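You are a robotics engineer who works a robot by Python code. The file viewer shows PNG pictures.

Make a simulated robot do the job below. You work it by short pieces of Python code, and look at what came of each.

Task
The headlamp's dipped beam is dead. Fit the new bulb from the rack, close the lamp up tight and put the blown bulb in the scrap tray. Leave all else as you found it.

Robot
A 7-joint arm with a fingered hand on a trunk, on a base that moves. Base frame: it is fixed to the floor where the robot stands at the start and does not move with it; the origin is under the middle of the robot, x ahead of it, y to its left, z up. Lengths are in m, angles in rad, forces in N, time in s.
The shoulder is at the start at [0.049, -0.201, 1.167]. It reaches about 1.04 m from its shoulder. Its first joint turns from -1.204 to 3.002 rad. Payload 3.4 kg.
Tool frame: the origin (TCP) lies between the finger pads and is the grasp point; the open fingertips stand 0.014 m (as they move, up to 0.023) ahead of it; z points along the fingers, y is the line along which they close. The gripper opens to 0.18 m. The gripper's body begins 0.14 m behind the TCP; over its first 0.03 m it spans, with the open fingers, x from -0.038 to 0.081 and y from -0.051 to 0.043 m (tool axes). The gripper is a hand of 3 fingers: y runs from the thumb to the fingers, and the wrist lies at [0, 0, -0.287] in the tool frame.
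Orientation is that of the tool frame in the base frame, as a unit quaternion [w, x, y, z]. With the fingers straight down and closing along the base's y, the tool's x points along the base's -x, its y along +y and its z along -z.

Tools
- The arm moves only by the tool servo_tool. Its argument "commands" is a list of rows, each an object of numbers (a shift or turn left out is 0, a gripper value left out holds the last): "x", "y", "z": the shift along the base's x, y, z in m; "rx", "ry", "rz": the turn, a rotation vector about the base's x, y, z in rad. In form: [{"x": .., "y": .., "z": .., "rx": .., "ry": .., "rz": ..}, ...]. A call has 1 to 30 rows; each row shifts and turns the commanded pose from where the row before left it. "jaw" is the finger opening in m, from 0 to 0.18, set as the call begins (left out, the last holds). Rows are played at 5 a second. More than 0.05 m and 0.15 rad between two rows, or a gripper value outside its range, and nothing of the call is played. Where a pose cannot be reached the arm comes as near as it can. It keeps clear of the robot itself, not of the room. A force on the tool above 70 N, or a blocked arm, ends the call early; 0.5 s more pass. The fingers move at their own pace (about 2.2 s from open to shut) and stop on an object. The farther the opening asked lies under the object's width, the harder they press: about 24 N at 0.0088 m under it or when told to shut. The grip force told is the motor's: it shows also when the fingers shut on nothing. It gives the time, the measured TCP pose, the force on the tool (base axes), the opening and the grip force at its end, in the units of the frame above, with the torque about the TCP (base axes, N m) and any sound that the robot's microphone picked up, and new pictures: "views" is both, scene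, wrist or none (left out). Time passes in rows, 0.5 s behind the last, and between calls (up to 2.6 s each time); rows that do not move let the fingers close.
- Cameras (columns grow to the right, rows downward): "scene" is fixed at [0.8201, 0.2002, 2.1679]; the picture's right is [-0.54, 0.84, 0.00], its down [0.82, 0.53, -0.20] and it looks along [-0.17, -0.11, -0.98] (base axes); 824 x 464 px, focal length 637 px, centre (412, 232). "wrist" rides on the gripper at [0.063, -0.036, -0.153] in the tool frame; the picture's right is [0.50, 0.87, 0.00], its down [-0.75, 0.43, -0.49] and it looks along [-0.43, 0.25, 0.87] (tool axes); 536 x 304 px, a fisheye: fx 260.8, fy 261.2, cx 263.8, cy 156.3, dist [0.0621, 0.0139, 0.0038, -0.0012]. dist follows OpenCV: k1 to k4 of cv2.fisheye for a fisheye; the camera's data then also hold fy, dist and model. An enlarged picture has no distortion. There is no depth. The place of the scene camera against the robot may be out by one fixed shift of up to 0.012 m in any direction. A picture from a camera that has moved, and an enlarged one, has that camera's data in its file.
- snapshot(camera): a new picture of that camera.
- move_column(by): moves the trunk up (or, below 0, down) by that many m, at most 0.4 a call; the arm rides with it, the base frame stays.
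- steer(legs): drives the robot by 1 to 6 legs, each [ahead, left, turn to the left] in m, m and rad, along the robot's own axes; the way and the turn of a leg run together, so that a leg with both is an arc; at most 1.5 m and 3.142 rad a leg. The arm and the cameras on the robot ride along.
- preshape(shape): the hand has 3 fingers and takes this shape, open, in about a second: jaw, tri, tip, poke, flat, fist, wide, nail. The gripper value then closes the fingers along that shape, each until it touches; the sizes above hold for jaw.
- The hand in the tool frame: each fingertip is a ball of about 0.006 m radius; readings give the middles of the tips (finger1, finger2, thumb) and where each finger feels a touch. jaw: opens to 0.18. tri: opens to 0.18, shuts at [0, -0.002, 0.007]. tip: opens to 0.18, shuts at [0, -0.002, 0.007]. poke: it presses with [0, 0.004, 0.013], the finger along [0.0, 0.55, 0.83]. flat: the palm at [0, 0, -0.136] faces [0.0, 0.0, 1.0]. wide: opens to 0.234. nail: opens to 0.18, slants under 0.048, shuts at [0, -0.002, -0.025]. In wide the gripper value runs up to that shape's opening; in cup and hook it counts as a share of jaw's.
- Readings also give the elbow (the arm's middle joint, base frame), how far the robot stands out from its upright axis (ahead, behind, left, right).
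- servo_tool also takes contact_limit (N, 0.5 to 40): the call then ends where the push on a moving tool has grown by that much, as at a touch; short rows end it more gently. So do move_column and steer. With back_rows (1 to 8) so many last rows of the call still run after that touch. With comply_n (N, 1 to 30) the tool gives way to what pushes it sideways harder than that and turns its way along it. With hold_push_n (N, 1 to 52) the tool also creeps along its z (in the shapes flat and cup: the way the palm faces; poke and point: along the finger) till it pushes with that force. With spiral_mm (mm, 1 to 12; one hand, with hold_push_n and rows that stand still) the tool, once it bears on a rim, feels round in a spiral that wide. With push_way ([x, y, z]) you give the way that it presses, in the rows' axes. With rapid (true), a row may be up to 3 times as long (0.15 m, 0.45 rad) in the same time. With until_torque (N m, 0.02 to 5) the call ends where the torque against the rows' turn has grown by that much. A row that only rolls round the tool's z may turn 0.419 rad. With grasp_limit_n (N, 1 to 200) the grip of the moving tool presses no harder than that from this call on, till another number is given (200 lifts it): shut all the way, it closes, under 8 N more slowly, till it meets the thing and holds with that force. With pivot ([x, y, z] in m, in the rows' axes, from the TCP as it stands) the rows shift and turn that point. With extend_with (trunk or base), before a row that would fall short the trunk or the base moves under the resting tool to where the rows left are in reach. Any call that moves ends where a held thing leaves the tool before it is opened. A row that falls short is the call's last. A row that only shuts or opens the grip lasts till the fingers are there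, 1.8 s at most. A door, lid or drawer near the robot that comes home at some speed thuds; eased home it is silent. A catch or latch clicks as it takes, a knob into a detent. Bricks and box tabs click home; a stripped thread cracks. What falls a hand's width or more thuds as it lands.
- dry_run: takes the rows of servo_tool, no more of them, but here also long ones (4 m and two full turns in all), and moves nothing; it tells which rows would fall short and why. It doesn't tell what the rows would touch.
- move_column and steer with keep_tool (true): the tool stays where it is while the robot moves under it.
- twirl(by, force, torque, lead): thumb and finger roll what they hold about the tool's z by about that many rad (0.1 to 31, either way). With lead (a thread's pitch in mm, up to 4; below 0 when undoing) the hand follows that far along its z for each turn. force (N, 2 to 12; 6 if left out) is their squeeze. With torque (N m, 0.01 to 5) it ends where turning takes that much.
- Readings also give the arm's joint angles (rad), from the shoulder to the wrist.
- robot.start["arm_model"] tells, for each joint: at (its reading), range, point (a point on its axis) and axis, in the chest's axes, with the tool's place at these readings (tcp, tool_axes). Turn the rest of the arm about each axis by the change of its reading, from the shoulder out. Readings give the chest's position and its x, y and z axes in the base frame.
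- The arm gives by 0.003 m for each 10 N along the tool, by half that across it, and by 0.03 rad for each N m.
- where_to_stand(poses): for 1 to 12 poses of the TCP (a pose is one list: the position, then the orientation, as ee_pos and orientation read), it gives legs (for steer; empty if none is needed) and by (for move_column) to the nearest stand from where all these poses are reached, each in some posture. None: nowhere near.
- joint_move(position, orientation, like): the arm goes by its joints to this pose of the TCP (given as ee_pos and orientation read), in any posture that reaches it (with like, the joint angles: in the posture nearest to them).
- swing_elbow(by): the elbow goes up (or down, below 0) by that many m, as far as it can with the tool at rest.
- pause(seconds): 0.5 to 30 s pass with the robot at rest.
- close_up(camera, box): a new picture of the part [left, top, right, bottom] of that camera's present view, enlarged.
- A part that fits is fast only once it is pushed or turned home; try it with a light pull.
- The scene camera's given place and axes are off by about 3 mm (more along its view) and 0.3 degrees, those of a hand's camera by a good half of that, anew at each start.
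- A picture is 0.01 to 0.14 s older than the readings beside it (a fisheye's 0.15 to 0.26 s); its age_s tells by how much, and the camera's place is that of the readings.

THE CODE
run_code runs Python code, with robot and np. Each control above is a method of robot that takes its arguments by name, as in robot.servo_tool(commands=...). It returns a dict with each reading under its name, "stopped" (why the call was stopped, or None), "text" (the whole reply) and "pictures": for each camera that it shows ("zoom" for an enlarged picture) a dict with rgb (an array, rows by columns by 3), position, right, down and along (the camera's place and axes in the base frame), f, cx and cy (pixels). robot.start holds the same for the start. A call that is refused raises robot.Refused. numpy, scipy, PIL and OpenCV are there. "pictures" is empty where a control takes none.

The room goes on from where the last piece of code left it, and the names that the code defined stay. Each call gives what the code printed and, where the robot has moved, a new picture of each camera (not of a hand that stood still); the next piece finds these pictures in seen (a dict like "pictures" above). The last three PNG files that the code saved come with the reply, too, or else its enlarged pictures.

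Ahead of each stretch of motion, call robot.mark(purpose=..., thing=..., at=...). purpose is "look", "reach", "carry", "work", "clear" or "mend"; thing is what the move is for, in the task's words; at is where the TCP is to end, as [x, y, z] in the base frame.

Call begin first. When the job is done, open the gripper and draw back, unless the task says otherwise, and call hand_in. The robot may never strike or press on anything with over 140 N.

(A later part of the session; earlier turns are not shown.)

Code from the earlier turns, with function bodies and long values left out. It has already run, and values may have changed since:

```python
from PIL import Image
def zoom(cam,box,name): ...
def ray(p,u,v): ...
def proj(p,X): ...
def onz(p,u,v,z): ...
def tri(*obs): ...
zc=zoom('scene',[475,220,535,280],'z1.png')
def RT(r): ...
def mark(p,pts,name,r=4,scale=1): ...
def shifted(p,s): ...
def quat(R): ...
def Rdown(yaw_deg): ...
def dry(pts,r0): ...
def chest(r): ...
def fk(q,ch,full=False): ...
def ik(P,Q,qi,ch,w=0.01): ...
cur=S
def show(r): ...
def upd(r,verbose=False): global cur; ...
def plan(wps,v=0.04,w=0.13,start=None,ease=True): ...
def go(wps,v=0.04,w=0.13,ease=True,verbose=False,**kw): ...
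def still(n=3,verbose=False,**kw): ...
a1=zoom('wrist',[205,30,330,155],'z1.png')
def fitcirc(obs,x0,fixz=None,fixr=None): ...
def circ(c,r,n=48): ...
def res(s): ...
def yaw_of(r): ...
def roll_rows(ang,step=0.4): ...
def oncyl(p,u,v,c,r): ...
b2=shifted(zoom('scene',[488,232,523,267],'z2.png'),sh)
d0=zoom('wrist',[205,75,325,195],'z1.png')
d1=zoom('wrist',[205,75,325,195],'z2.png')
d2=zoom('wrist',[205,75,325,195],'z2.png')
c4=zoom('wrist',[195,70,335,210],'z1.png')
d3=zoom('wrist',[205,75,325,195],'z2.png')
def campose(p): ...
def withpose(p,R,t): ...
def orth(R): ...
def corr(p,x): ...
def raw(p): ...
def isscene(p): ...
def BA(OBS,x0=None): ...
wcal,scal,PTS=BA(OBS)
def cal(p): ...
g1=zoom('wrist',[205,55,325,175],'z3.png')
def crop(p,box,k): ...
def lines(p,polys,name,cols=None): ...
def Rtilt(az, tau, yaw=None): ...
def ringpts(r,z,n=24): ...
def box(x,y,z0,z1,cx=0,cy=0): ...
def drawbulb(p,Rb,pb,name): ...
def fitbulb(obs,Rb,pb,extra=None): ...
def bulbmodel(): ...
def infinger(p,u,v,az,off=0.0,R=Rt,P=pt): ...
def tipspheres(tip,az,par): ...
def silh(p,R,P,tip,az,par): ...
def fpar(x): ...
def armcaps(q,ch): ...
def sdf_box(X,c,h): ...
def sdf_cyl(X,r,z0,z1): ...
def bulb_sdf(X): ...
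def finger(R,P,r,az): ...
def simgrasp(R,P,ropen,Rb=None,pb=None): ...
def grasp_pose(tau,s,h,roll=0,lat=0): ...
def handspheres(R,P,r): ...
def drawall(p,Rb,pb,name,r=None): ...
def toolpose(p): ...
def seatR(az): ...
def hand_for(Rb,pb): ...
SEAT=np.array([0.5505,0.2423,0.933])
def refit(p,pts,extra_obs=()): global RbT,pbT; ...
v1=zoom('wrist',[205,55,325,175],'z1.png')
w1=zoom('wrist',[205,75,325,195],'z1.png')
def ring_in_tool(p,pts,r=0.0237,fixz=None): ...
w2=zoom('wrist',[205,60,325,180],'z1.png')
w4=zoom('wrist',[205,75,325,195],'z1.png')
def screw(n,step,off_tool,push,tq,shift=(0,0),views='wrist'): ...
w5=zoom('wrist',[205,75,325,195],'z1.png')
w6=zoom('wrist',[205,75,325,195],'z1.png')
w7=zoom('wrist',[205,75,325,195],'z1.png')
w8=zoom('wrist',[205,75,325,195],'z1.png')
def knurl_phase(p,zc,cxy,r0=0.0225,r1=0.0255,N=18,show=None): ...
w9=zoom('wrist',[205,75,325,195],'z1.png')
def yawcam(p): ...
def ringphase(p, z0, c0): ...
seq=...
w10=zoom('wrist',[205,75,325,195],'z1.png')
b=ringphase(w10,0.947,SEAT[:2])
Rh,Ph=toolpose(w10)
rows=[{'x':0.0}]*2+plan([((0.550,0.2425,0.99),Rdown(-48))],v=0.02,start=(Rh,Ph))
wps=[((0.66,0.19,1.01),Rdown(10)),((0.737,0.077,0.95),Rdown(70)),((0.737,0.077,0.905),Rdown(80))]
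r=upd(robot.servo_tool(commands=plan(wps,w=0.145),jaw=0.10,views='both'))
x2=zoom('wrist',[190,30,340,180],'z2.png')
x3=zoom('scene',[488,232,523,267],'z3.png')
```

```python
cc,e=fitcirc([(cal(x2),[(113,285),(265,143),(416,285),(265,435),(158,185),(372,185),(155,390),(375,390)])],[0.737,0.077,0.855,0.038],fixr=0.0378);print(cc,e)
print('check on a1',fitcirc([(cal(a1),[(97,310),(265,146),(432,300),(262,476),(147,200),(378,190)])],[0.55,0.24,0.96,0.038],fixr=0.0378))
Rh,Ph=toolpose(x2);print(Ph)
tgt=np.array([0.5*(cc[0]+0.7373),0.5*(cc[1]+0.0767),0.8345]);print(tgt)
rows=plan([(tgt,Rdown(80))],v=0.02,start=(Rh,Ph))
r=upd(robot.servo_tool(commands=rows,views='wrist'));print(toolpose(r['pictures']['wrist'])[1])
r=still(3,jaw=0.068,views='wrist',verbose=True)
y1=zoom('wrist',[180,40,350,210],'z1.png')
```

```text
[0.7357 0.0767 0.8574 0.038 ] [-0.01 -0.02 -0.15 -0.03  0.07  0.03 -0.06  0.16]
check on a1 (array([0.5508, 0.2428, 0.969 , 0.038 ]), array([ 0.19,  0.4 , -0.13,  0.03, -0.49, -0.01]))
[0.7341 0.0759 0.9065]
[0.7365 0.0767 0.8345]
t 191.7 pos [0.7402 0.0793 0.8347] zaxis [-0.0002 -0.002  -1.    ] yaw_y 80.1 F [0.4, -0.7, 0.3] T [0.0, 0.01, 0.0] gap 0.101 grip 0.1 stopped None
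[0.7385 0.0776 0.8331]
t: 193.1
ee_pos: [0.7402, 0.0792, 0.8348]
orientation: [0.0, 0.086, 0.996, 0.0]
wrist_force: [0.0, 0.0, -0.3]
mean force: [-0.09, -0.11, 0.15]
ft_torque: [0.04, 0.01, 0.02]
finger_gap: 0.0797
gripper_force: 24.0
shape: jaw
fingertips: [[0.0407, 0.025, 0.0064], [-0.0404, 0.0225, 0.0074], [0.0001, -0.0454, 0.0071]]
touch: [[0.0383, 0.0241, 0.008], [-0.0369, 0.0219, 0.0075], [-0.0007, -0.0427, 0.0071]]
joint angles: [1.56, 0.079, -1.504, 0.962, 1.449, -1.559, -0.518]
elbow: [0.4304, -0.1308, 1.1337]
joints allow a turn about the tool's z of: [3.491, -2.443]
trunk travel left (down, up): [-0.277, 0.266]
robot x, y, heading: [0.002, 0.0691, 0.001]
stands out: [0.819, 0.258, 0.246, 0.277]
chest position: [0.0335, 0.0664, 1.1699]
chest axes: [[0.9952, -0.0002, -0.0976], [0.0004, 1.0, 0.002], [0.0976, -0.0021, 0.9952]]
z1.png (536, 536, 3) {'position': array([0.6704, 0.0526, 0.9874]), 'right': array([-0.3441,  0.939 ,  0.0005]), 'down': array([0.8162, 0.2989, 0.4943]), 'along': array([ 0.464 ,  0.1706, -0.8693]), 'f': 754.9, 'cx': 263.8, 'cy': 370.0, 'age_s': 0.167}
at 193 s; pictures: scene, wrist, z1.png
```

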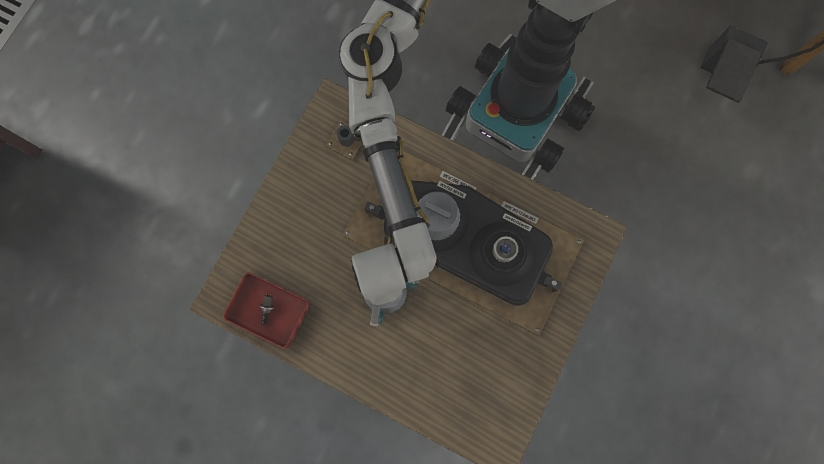

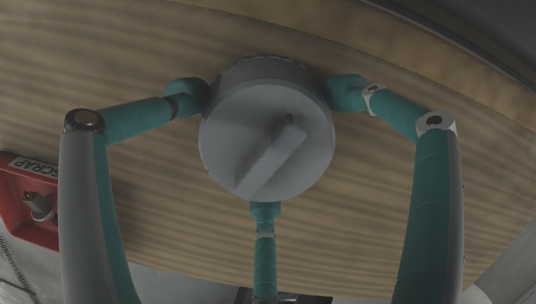

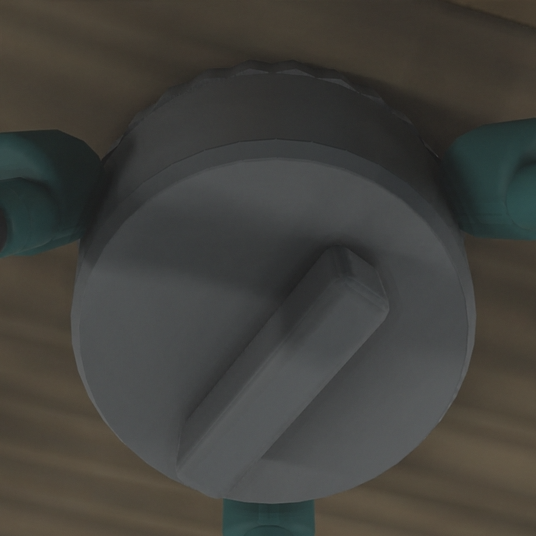

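```python
co,e=ring_in_tool(y1,[(80,335),(275,158),(469,330),(272,503),(135,212),(415,215),(135,450),(410,452)],r=0.0378);print(co,e)
robot.mark(purpose='carry',thing='dipped beam cap',at=[0.5505,0.2425,0.95])
RC=Rdown(42);off=RC@np.array([co[0],co[1],0]);T=np.array([0.5504,0.2426,0.985])-off
Rn,Pn=toolpose(y1)
wps=[((Pn[0],Pn[1],0.93),Rdown(78)),((0.675,0.185,1.015),Rdown(58)),((T[0],T[1],1.012),RC),(T,RC)]
rows=plan(wps,v=0.035,start=(Rn,Pn))+[{'x':0.0}];print(len(rows),robot.dry_run(commands=rows)['text'])
r=upd(robot.servo_tool(commands=rows,views='both'));print(r['joint angles'])
y2=zoom('wrist',[170,10,360,200],'z1.png')
Rh,Ph=toolpose(y2);print(Ph+Rh@co,Rh[:,2])
```

```text
[ 0.0006  0.0013 -0.0237] [ 0.14  0.12  0.29  0.06  0.01 -0.38 -0.2  -0.05]
15 every row is in reach
fingertips at the last pose, as now bent (base frame): [[0.541, 0.289, 0.978], [0.593, 0.228, 0.978], [0.516, 0.212, 0.979]]
t 196.5 pos [0.5494 0.2425 0.9867] zaxis [-0.0037  0.0016 -1.    ] yaw_y 42.1 F [-0.1, -0.3, 0.0] T [-0.01, -0.01, 0.03] gap 0.0792 grip 24.0 stopped None
    touch: [[0.0384, 0.023, 0.0072], [-0.0366, 0.0226, 0.0071], [0.0004, -0.0428, 0.007]]
[1.787, 0.007, -1.438, 1.511, 1.688, -1.712, 0.785]
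z1.png (536, 536, 3) {'position': array([0.4798, 0.2622, 1.1404]), 'right': array([ 0.3067,  0.9518, -0.0007]), 'down': array([ 0.8308, -0.2673,  0.4883]), 'along': array([ 0.4646, -0.1504, -0.8727]), 'f': 647.4, 'cx': 264.2, 'cy': 417.3, 'age_s': 0.184}
[0.5485 0.2413 1.0095] [-0.0047  0.0006 -1.    ]
at 197 s; pictures: scene, wrist, z1.png
```

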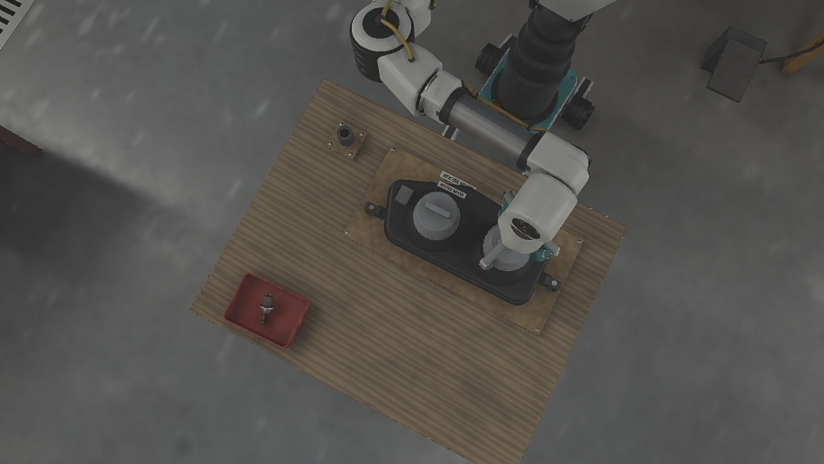

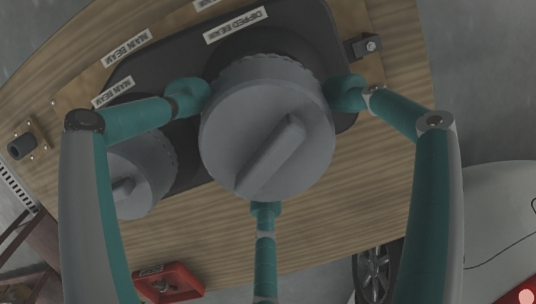

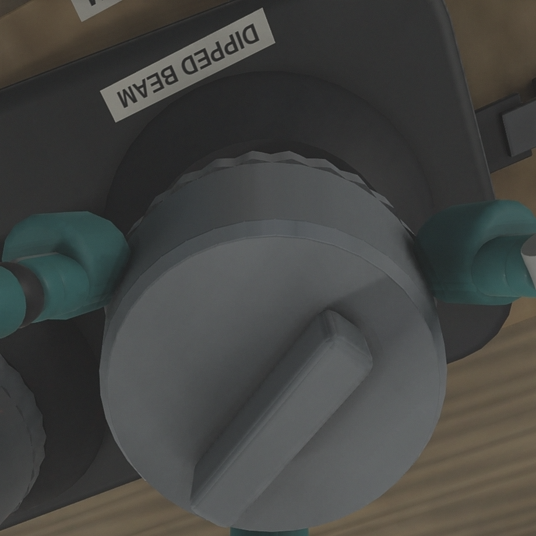

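```python
Y2=cal(y2)
errs=[PTS[n]-onz(Y2,u,v,PTS[n][2]) for n,u,v in (('l2',262,8),('l1',100,90),('l3',115,122))];print(errs)
co,e=ring_in_tool(y2,[(107,380),(272,236),(441,378),(270,531),(152,282),(395,284),(150,482),(392,484)],r=0.0378);print(co,e)
ctr=(Ph+Rh@co)[:2]+np.mean(errs,0)[:2];d=np.array([0.5505,0.2424])-ctr;print(ctr,d)
d=np.clip(d,-0.002,0.002)
rows=[{'x':float(d[0]/2),'y':float(d[1]/2),'z':-0.004}]*2+[{'z':-0.005}]*3+[{'z':-0.002}]*11
r=upd(robot.servo_tool(commands=rows,contact_limit=4,views='both'),True)
y3=zoom('wrist',[170,10,360,200],'z1.png');Rh,Ph=toolpose(y3);print(Ph,Ph+Rh@co)
```

```text
[array([0.0008, 0.001 , 0.    ]), array([0.0009, 0.0009, 0.    ]), array([0.0007, 0.0007, 0.    ])]
[ 0.0007  0.0013 -0.0237] [ 0.07 -0.11  0.45  0.12  0.14 -0.28 -0.14 -0.26]
[0.5491 0.2423] [0.0014 0.0001]
t: 200.0
ee_pos: [0.5517, 0.2422, 0.9492]
orientation: [0.0, 0.406, 0.914, 0.003]
wrist_force: [-1.3, -0.6, 0.8]
ft_torque: [0.03, -0.05, -0.02]
finger_gap: 0.08
gripper_force: 23.7
shape: jaw
fingertips: [[0.0405, 0.0243, 0.007], [-0.0395, 0.023, 0.0075], [-0.0005, -0.0453, 0.0055]]
touch: [[0.0372, 0.0228, 0.0084], [-0.0374, 0.0213, 0.0072], [-0.0002, -0.0431, 0.0069]]
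joint angles: [1.751, 0.017, -1.487, 1.536, 1.649, -1.655, 0.789]
elbow: [0.4314, -0.1053, 1.2065]
joints allow a turn about the tool's z of: [2.269, -3.665]
trunk travel left (down, up): [-0.277, 0.266]
robot x, y, heading: [0.0019, 0.0691, 0.001]
stands out: [0.632, 0.259, 0.255, 0.264]
chest position: [0.032, 0.0684, 1.1705]
chest axes: [[0.9952, -0.0003, -0.0977], [0.0004, 1.0, 0.0015], [0.0977, -0.0015, 0.9952]]
stopped in row 15: the force on the tool changed by as much as was asked; the commanded pose now lies on the row's line, as far along as the tool got
z1.png (536, 536, 3) {'position': array([0.4823, 0.2614, 1.1037]), 'right': array([0.3055, 0.9521, 0.0075]), 'down': array([ 0.828 , -0.2696,  0.4916]), 'along': array([ 0.4701, -0.1439, -0.8708]), 'f': 647.4, 'cx': 264.2, 'cy': 417.3, 'age_s': 0.161}
[0.5512 0.2404 0.9493] [0.5517 0.2416 0.973 ]
at 200 s; pictures: scene, wrist, z1.png
```

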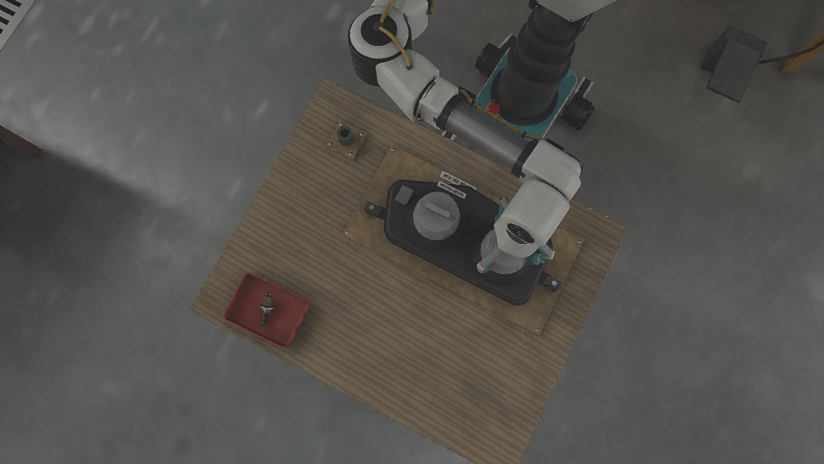

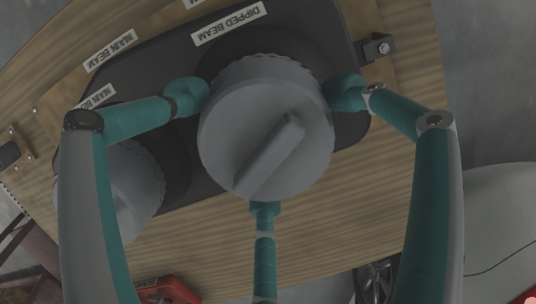

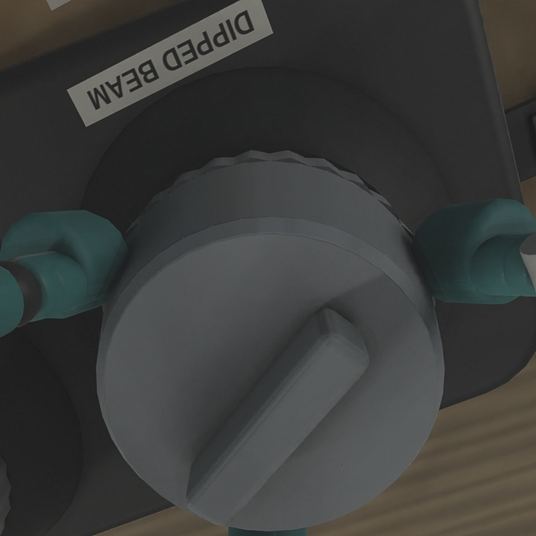

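```python
robot.mark(purpose='work',thing='dipped beam cap',at=[0.5505,0.2425,0.943])
yc0=yaw_of(cur)
r=screw(13,0.158,(0.0003,0.001),4,0.4,shift=(-0.0004,0))
y4=zoom('wrist',[170,10,360,200],'z1.png');print(yc0-yaw_of(cur))
```

```text
t 203.3 pos [0.5499 0.2432 0.947 ] zaxis [-0.002  -0.0003 -1.    ] yaw_y -75.5 F [-3.2, -1.4, 4.1] T [-0.06, 0.01, 0.07] gap 0.0795 grip 23.5 stopped None
    touch: [[0.0375, 0.0219, 0.008], [-0.0367, 0.0208, 0.0073], [-0.0003, -0.0426, 0.0062]]
   j7 2.843 cam pose [0.5497 0.2419 0.9482]
z1.png (536, 536, 3) {'position': array([0.6015, 0.2925, 1.1024]), 'right': array([ 0.6984, -0.7157,  0.0011]), 'down': array([-0.6228, -0.607 ,  0.4936]), 'along': array([-0.3525, -0.3454, -0.8697]), 'f': 647.4, 'cx': 264.2, 'cy': 417.3, 'age_s': 0.178}
117.6204681566866
at 203 s; pictures: scene, wrist, z1.png
```

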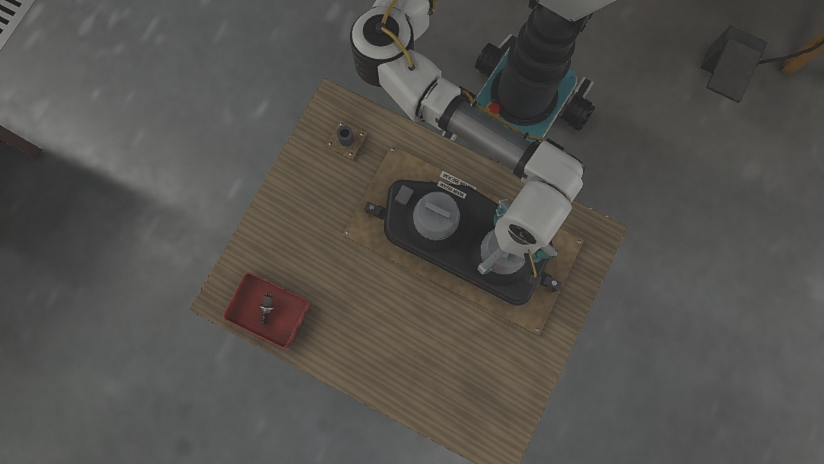

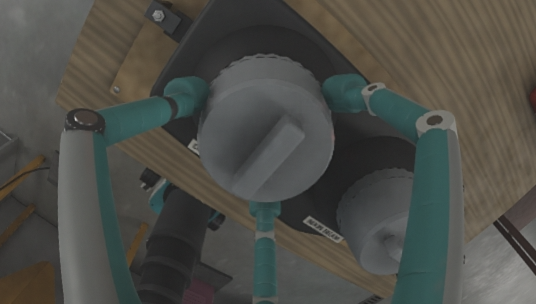

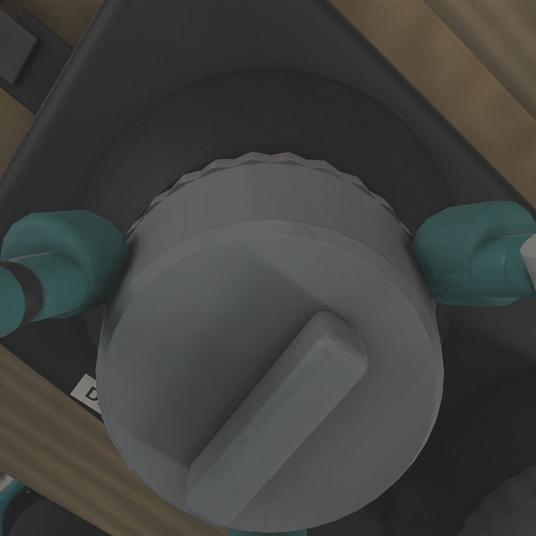

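```python
cap_left=396-(yc0-yaw_of(cur))
rows=[{'x':0.0}]*2+roll_rows(np.radians(325))
r=upd(robot.servo_tool(commands=rows,jaw=0.10,views='wrist'));print(r['joint angles'],toolpose(r['pictures']['wrist'])[1])
r=still(3,jaw=0.068,views='wrist');print(r['fingertips'])
yc1=yaw_of(cur)%360
for i in range(2):
    F=np.array(cur['wrist_force'])
    r=screw(10,0.205,(0,0),3,0.4,shift=np.clip(F[:2]*0.0002,-0.001,0.001))
    if r['stopped']: print(r['text']);break
print('left to first angle',cap_left-(yc1-yaw_of(cur)))
```

```text
t 209.2 pos [0.5501 0.2444 0.9476] zaxis [-0.0013  0.0043 -1.    ] yaw_y -110.5 F [-0.4, -0.1, 0.3] T [-0.03, -0.01, -0.02] gap 0.1006 grip 0.2 stopped None
[1.688, 0.007, -1.422, 1.532, 1.587, -1.716, -2.826] [0.5511 0.2433 0.9464]
t 210.6 pos [0.5503 0.2448 0.9475] zaxis [-0.0036  0.0027 -1.    ] yaw_y -110.6 F [1.0, 1.6, -0.2] T [-0.08, 0.0, 0.05] gap 0.0807 grip 24.4 stopped None
    touch: [[0.0383, 0.0232, 0.0079], [-0.0386, 0.0213, 0.0085], [0.0008, -0.0431, 0.0066]]
[[0.0422, 0.0241, 0.0071], [-0.0413, 0.0243, 0.0068], [0.0003, -0.0458, 0.0063]]
t 213.6 pos [0.5512 0.2425 0.9447] zaxis [ 0.0037  0.0014 -1.    ] yaw_y 131.8 F [1.6, -1.8, 2.6] T [0.09, 0.03, 0.09] gap 0.0808 grip 24.4 stopped None
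    touch: [[0.039, 0.0226, 0.0082], [-0.0386, 0.0221, 0.0076], [0.0019, -0.0428, 0.0067]]
   j7 -0.773 cam pose [0.5518 0.2421 0.9453]
t 216.7 pos [0.5503 0.2424 0.9448] zaxis [ 0.0004 -0.0028 -1.    ] yaw_y 15.4 F [0.1, -3.1, 0.9] T [0.04, -0.09, 0.35] gap 0.0808 grip 23.7 stopped stopped in row 10: the torque grew by the amount asked; the commanded pose is now the measured one
    touch: [[0.0388, 0.0226, 0.007], [-0.0378, 0.0223, 0.0079], [0.0016, -0.0427, 0.007]]
   j7 1.257 cam pose [0.5496 0.2411 0.9446]
t: 216.7
ee_pos: [0.5503, 0.2424, 0.9448]
orientation: [0.001, 0.606, 0.796, -0.001]
wrist_force: [0.1, -3.1, 0.9]
ft_torque: [0.04, -0.09, 0.35]
finger_gap: 0.0808
gripper_force: 23.7
shape: jaw
fingertips: [[0.0412, 0.0243, 0.0063], [-0.0406, 0.0248, 0.0075], [0.0003, -0.0458, 0.0063]]
touch: [[0.0388, 0.0226, 0.007], [-0.0378, 0.0223, 0.0079], [0.0016, -0.0427, 0.007]]
joint angles: [1.593, -0.014, -1.326, 1.532, 1.485, -1.819, 1.257]
elbow: [0.4312, -0.0943, 1.1521]
joints allow a turn about the tool's z of: [1.745, -4.189]
trunk travel left (down, up): [-0.277, 0.265]
robot x, y, heading: [0.002, 0.0691, 0.001]
stands out: [0.615, 0.258, 0.255, 0.266]
chest position: [0.0317, 0.0672, 1.1704]
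chest axes: [[0.9953, -0.0002, -0.097], [0.0004, 1.0, 0.0023], [0.097, -0.0023, 0.9953]]
stopped in row 10: the torque grew by the amount asked; the commanded pose is now the measured one
left to first angle 44.43508570292474
at 217 s; pictures: scene, wrist
```

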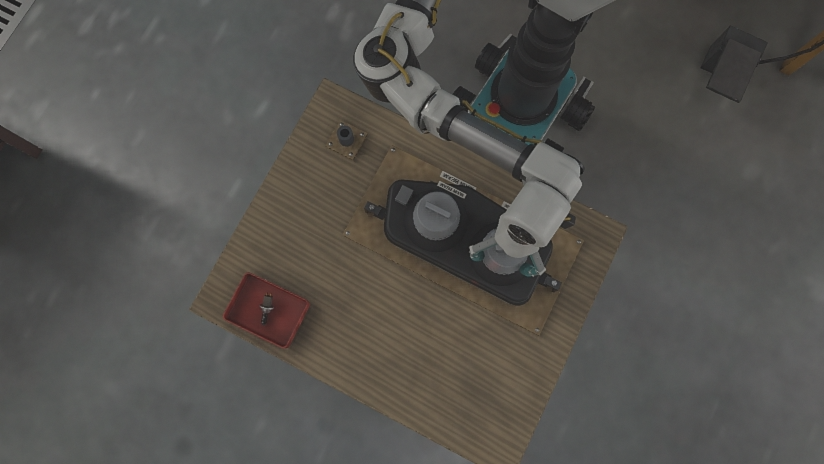

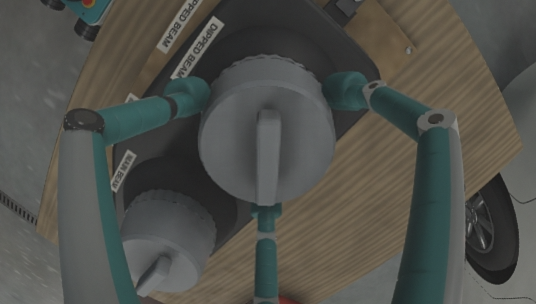

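```python
ya=zoom('wrist',[170,10,360,200],'z1.png')
rows=[{'rz':-0.035} for k in range(28)];rows[0].update(y=-0.0004)
r=upd(robot.servo_tool(commands=rows,until_torque=0.55,views='wrist'),True)
yb=zoom('wrist',[170,10,360,200],'z2.png');print(yawcam(ya),yawcam(yb),toolpose(yb)[1])
```

```text
z1.png (536, 536, 3) {'position': array([0.4985, 0.2925, 1.0988]), 'right': array([ 0.7012,  0.713 , -0.004 ]), 'down': array([ 0.6212, -0.6081,  0.4942]), 'along': array([ 0.3499, -0.349 , -0.8694]), 'f': 647.4, 'cx': 264.2, 'cy': 417.3, 'age_s': 0.167}
t: 218.7
ee_pos: [0.55, 0.2415, 0.9429]
orientation: [0.0, 0.673, 0.74, 0.0]
wrist_force: [-1.9, 0.6, -0.2]
ft_torque: [0.04, -0.03, 0.75]
finger_gap: 0.0808
gripper_force: 23.8
shape: jaw
fingertips: [[0.0433, 0.0235, 0.0074], [-0.04, 0.024, 0.0071], [0.0003, -0.0458, 0.0063]]
touch: [[0.0395, 0.0231, 0.0063], [-0.0368, 0.0232, 0.0075], [0.0012, -0.0427, 0.0069]]
joint angles: [1.642, 0.003, -1.381, 1.539, 1.539, -1.763, 1.435]
elbow: [0.4323, -0.0991, 1.1689]
joints allow a turn about the tool's z of: [1.571, -4.363]
trunk travel left (down, up): [-0.277, 0.265]
robot x, y, heading: [0.002, 0.069, 0.001]
stands out: [0.604, 0.259, 0.254, 0.265]
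chest position: [0.0323, 0.068, 1.1716]
chest axes: [[0.9953, -0.0002, -0.0969], [0.0003, 1.0, 0.0015], [0.0969, -0.0015, 0.9953]]
stopped in row 8: the torque grew by the amount asked; the commanded pose is now the measured one
z2.png (536, 536, 3) {'position': array([0.5087, 0.2994, 1.0978]), 'right': array([0.8138, 0.5811, 0.0006]), 'down': array([ 0.5055, -0.7084,  0.4925]), 'along': array([ 0.2866, -0.4005, -0.8703]), 'f': 647.4, 'cx': 264.2, 'cy': 417.3, 'age_s': 0.174}
15.482264454559703 5.532825915072943 [0.5506 0.2406 0.9435]
at 219 s; pictures: scene, wrist, z1.png, z2.png
```

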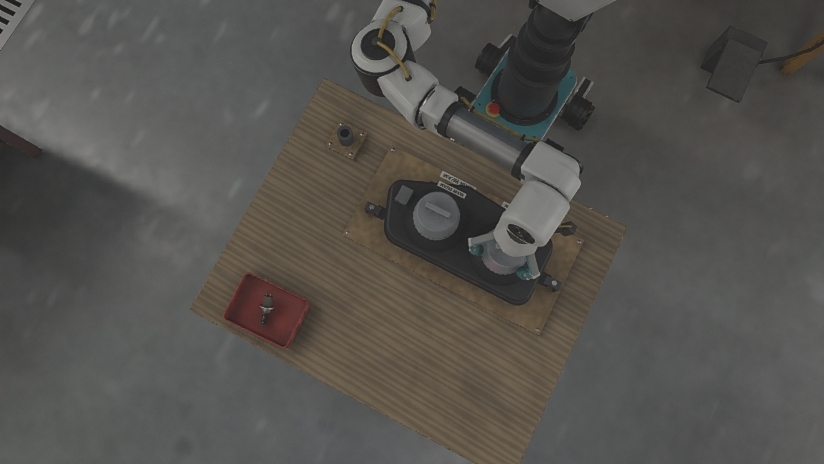

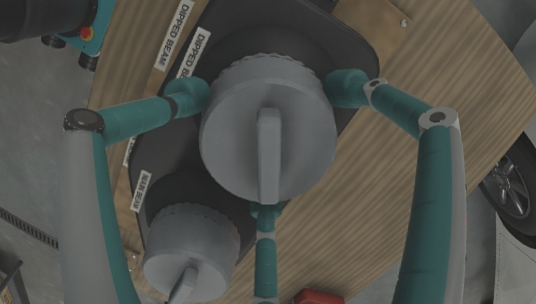

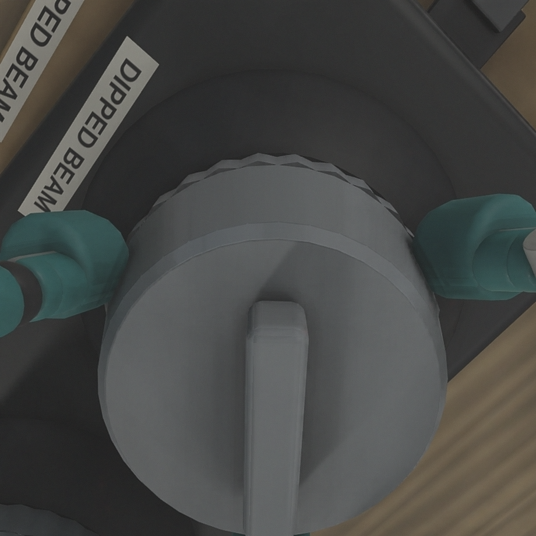

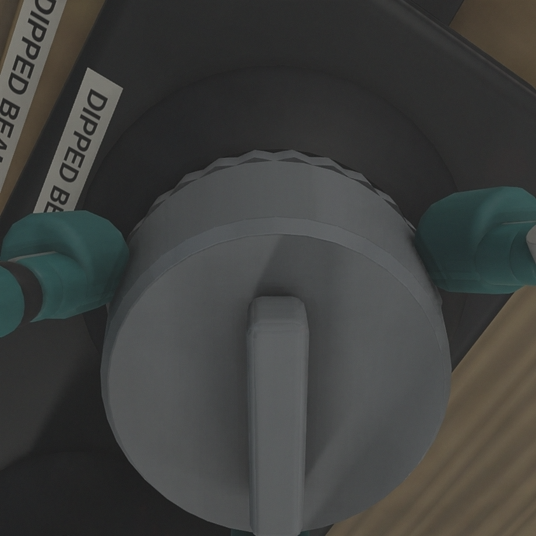

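```python
def bar_az(p,a,b,z=0.987):
    pc=cal(p);d=onz(pc,*a,z)-onz(pc,*b,z);return np.degrees(np.arctan2(d[1],d[0]))%180
rows=[{'rz':-0.025} for k in range(16)]
r=upd(robot.servo_tool(commands=rows,until_torque=0.45,views='wrist'),True)
yc=zoom('wrist',[170,10,360,200],'z2.png');print(yawcam(yb),yawcam(yc),toolpose(yc)[1])
```

```text
t: 219.9
ee_pos: [0.5484, 0.2407, 0.9442]
orientation: [-0.001, 0.679, 0.734, 0.001]
wrist_force: [-1.4, 0.8, 1.1]
ft_torque: [0.03, -0.02, 1.01]
finger_gap: 0.0808
gripper_force: 24.5
shape: jaw
fingertips: [[0.0429, 0.0241, 0.0069], [-0.04, 0.024, 0.0071], [0.0, -0.0451, 0.0055]]
touch: [[0.0414, 0.0228, 0.0066], [-0.0371, 0.024, 0.0069], [0.0014, -0.0417, 0.0069]]
joint angles: [1.639, 0.005, -1.375, 1.543, 1.538, -1.765, 1.452]
elbow: [0.4333, -0.1031, 1.168]
joints allow a turn about the tool's z of: [1.571, -4.363]
trunk travel left (down, up): [-0.278, 0.265]
robot x, y, heading: [0.002, 0.0691, 0.001]
stands out: [0.603, 0.259, 0.254, 0.265]
chest position: [0.0324, 0.0683, 1.1716]
chest axes: [[0.9953, -0.0003, -0.0969], [0.0004, 1.0, 0.0012], [0.0969, -0.0013, 0.9953]]
stopped in row 4: the torque grew by the amount asked; the commanded pose is now the measured one
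z2.png (536, 536, 3) {'position': array([0.5086, 0.2993, 1.0994]), 'right': array([ 0.8232,  0.5678, -0.0016]), 'down': array([ 0.4958, -0.7175,  0.4893]), 'along': array([ 0.2766, -0.4036, -0.8721]), 'f': 647.4, 'cx': 264.2, 'cy': 417.3, 'age_s': 0.16}
5.532825915072943 4.597556018359048 [0.5489 0.2401 0.9448]
at 220 s; pictures: scene, wrist, z2.png
```

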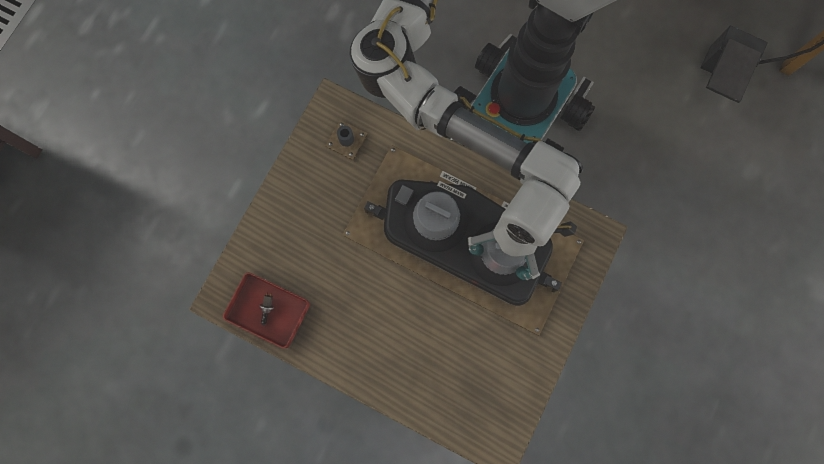

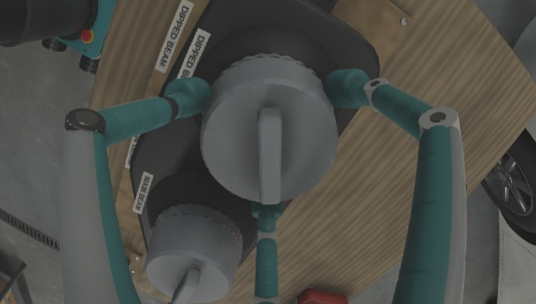

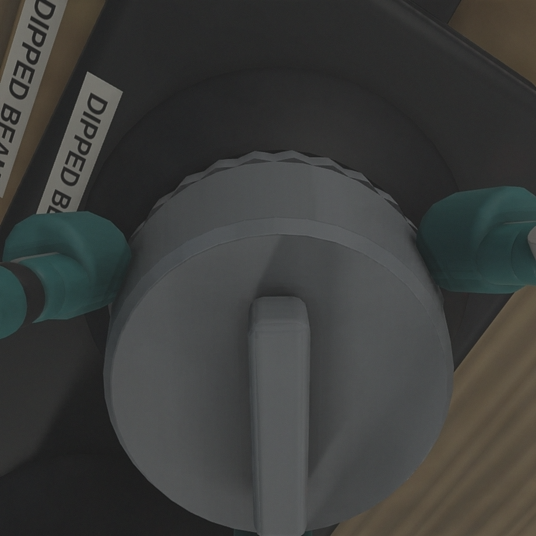

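```python
Rn,Pn=RT(cur)
robot.mark(purpose='clear',thing='dipped beam cap',at=[0.42,0.30,1.06])
rows=[{'x':0.0}]*2+plan([((0.5495,0.242,1.02),Rn),((0.42,0.30,1.06),Rn)],v=0.035)
print(robot.dry_run(commands=rows)['text'])
r=upd(robot.servo_tool(commands=rows,jaw=0.105,views='both'),True)
fa=zoom('scene',[475,220,535,280],'z1.png')
fb=zoom('scene',[190,100,600,345],'z2.png')
A=zc['rgb'].astype(float);B=fa['rgb'].astype(float)
Image.fromarray(np.clip(np.abs(A-B)*4,0,255).astype(np.uint8)).save('z3.png')
print('ring top, first and last',[fitcirc([(cal(p),pts)],[0.55,0.24,0.947,0.024],fixz=0.947)[0] for p,pts in ((b2,[(261,215),(420,60),(584,225),(420,375)]),(x3,[(260,215),(420,59),(583,225),(420,376)]))])
```

```text
every row is in reach
fingertips at the last pose, as now bent (base frame): [[0.443, 0.345, 1.053], [0.447, 0.262, 1.053], [0.376, 0.298, 1.054]]
t: 223.5
ee_pos: [0.4201, 0.3, 1.0591]
orientation: [0.0, 0.689, 0.725, 0.0]
wrist_force: [0.7, -0.2, 0.9]
ft_torque: [0.0, 0.01, 0.0]
finger_gap: 0.1059
gripper_force: 0.1
shape: jaw
fingertips: [[0.0515, 0.03, 0.0064], [-0.052, 0.0298, 0.0091], [-0.0003, -0.059, 0.0069]]
joint angles: [1.958, -0.099, -1.36, 1.665, 1.881, -1.716, 1.77]
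elbow: [0.4081, -0.0597, 1.2881]
joints allow a turn about the tool's z of: [1.745, -4.712]
trunk travel left (down, up): [-0.278, 0.265]
robot x, y, heading: [0.002, 0.0691, 0.001]
stands out: [0.486, 0.26, 0.315, 0.266]
chest position: [0.0312, 0.0681, 1.1727]
chest axes: [[0.9954, -0.0004, -0.0955], [0.0005, 1.0, 0.0007], [0.0955, -0.0008, 0.9954]]
z1.png (464, 824, 3) {'position': array([0.8201, 0.2002, 2.1679]), 'right': array([-0.5394,  0.8421,  0.    ]), 'down': array([ 0.8248,  0.5283, -0.2016]), 'along': array([-0.1698, -0.1088, -0.9795]), 'f': 4929.3, 'cx': -307.2, 'cy': 92.8, 'age_s': 0.122}
z2.png (464, 824, 3) {'position': array([0.8201, 0.2002, 2.1679]), 'right': array([-0.5394,  0.8421,  0.    ]), 'down': array([ 0.8248,  0.5283, -0.2016]), 'along': array([-0.1698, -0.1088, -0.9795]), 'f': 1207.2, 'cx': 444.2, 'cy': 250.0, 'age_s': 0.122}
ring top, first and last [array([0.55  , 0.2421, 0.947 , 0.0235]), array([0.5501, 0.242 , 0.947 , 0.0236])]
at 224 s; pictures: scene, wrist, z1.png, z2.png, z3.png
```

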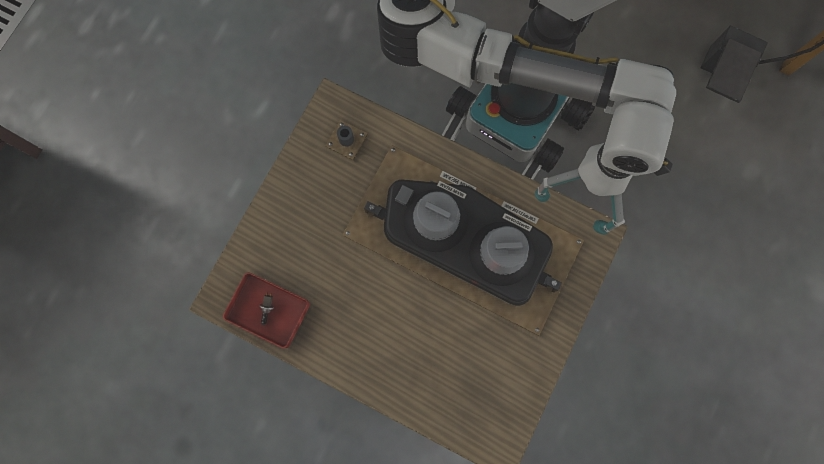

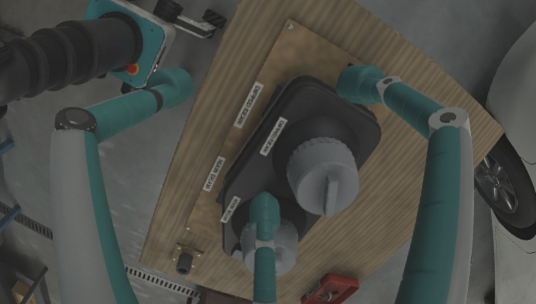

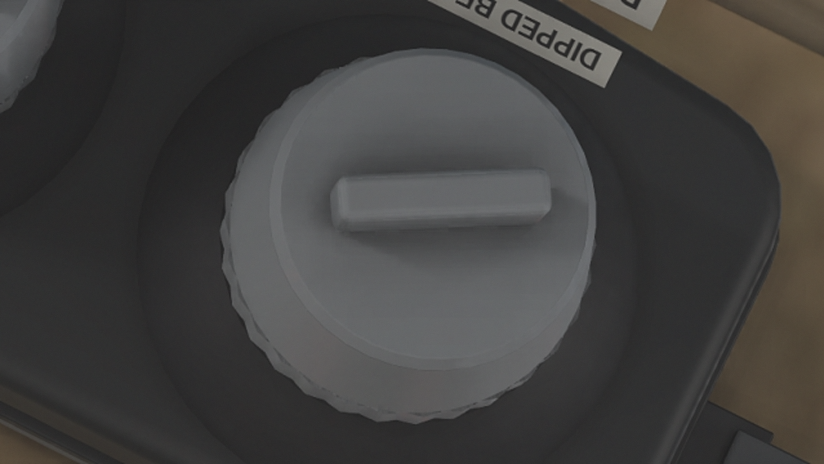

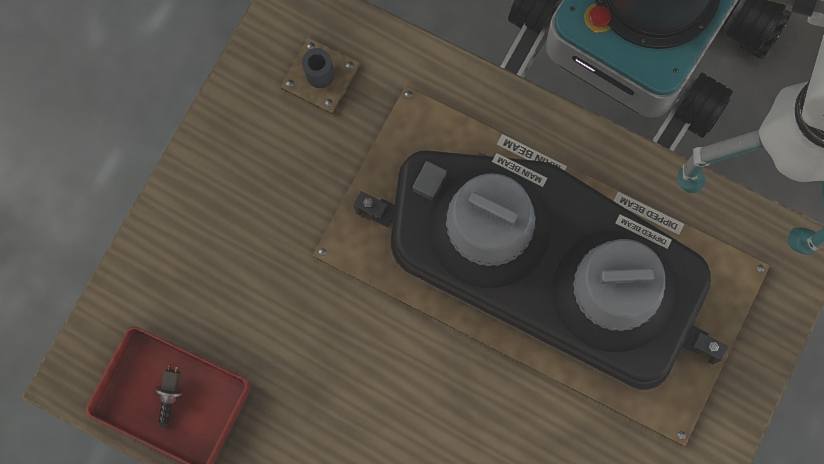

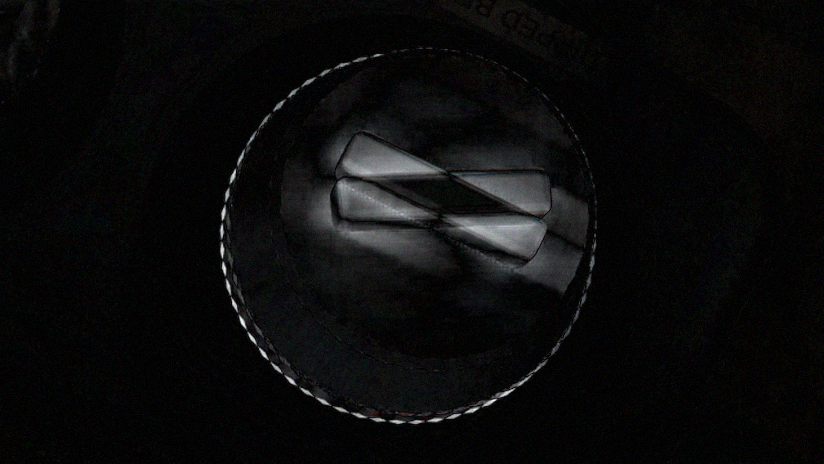

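Request:
hand_in()

```text
Handed in.
```

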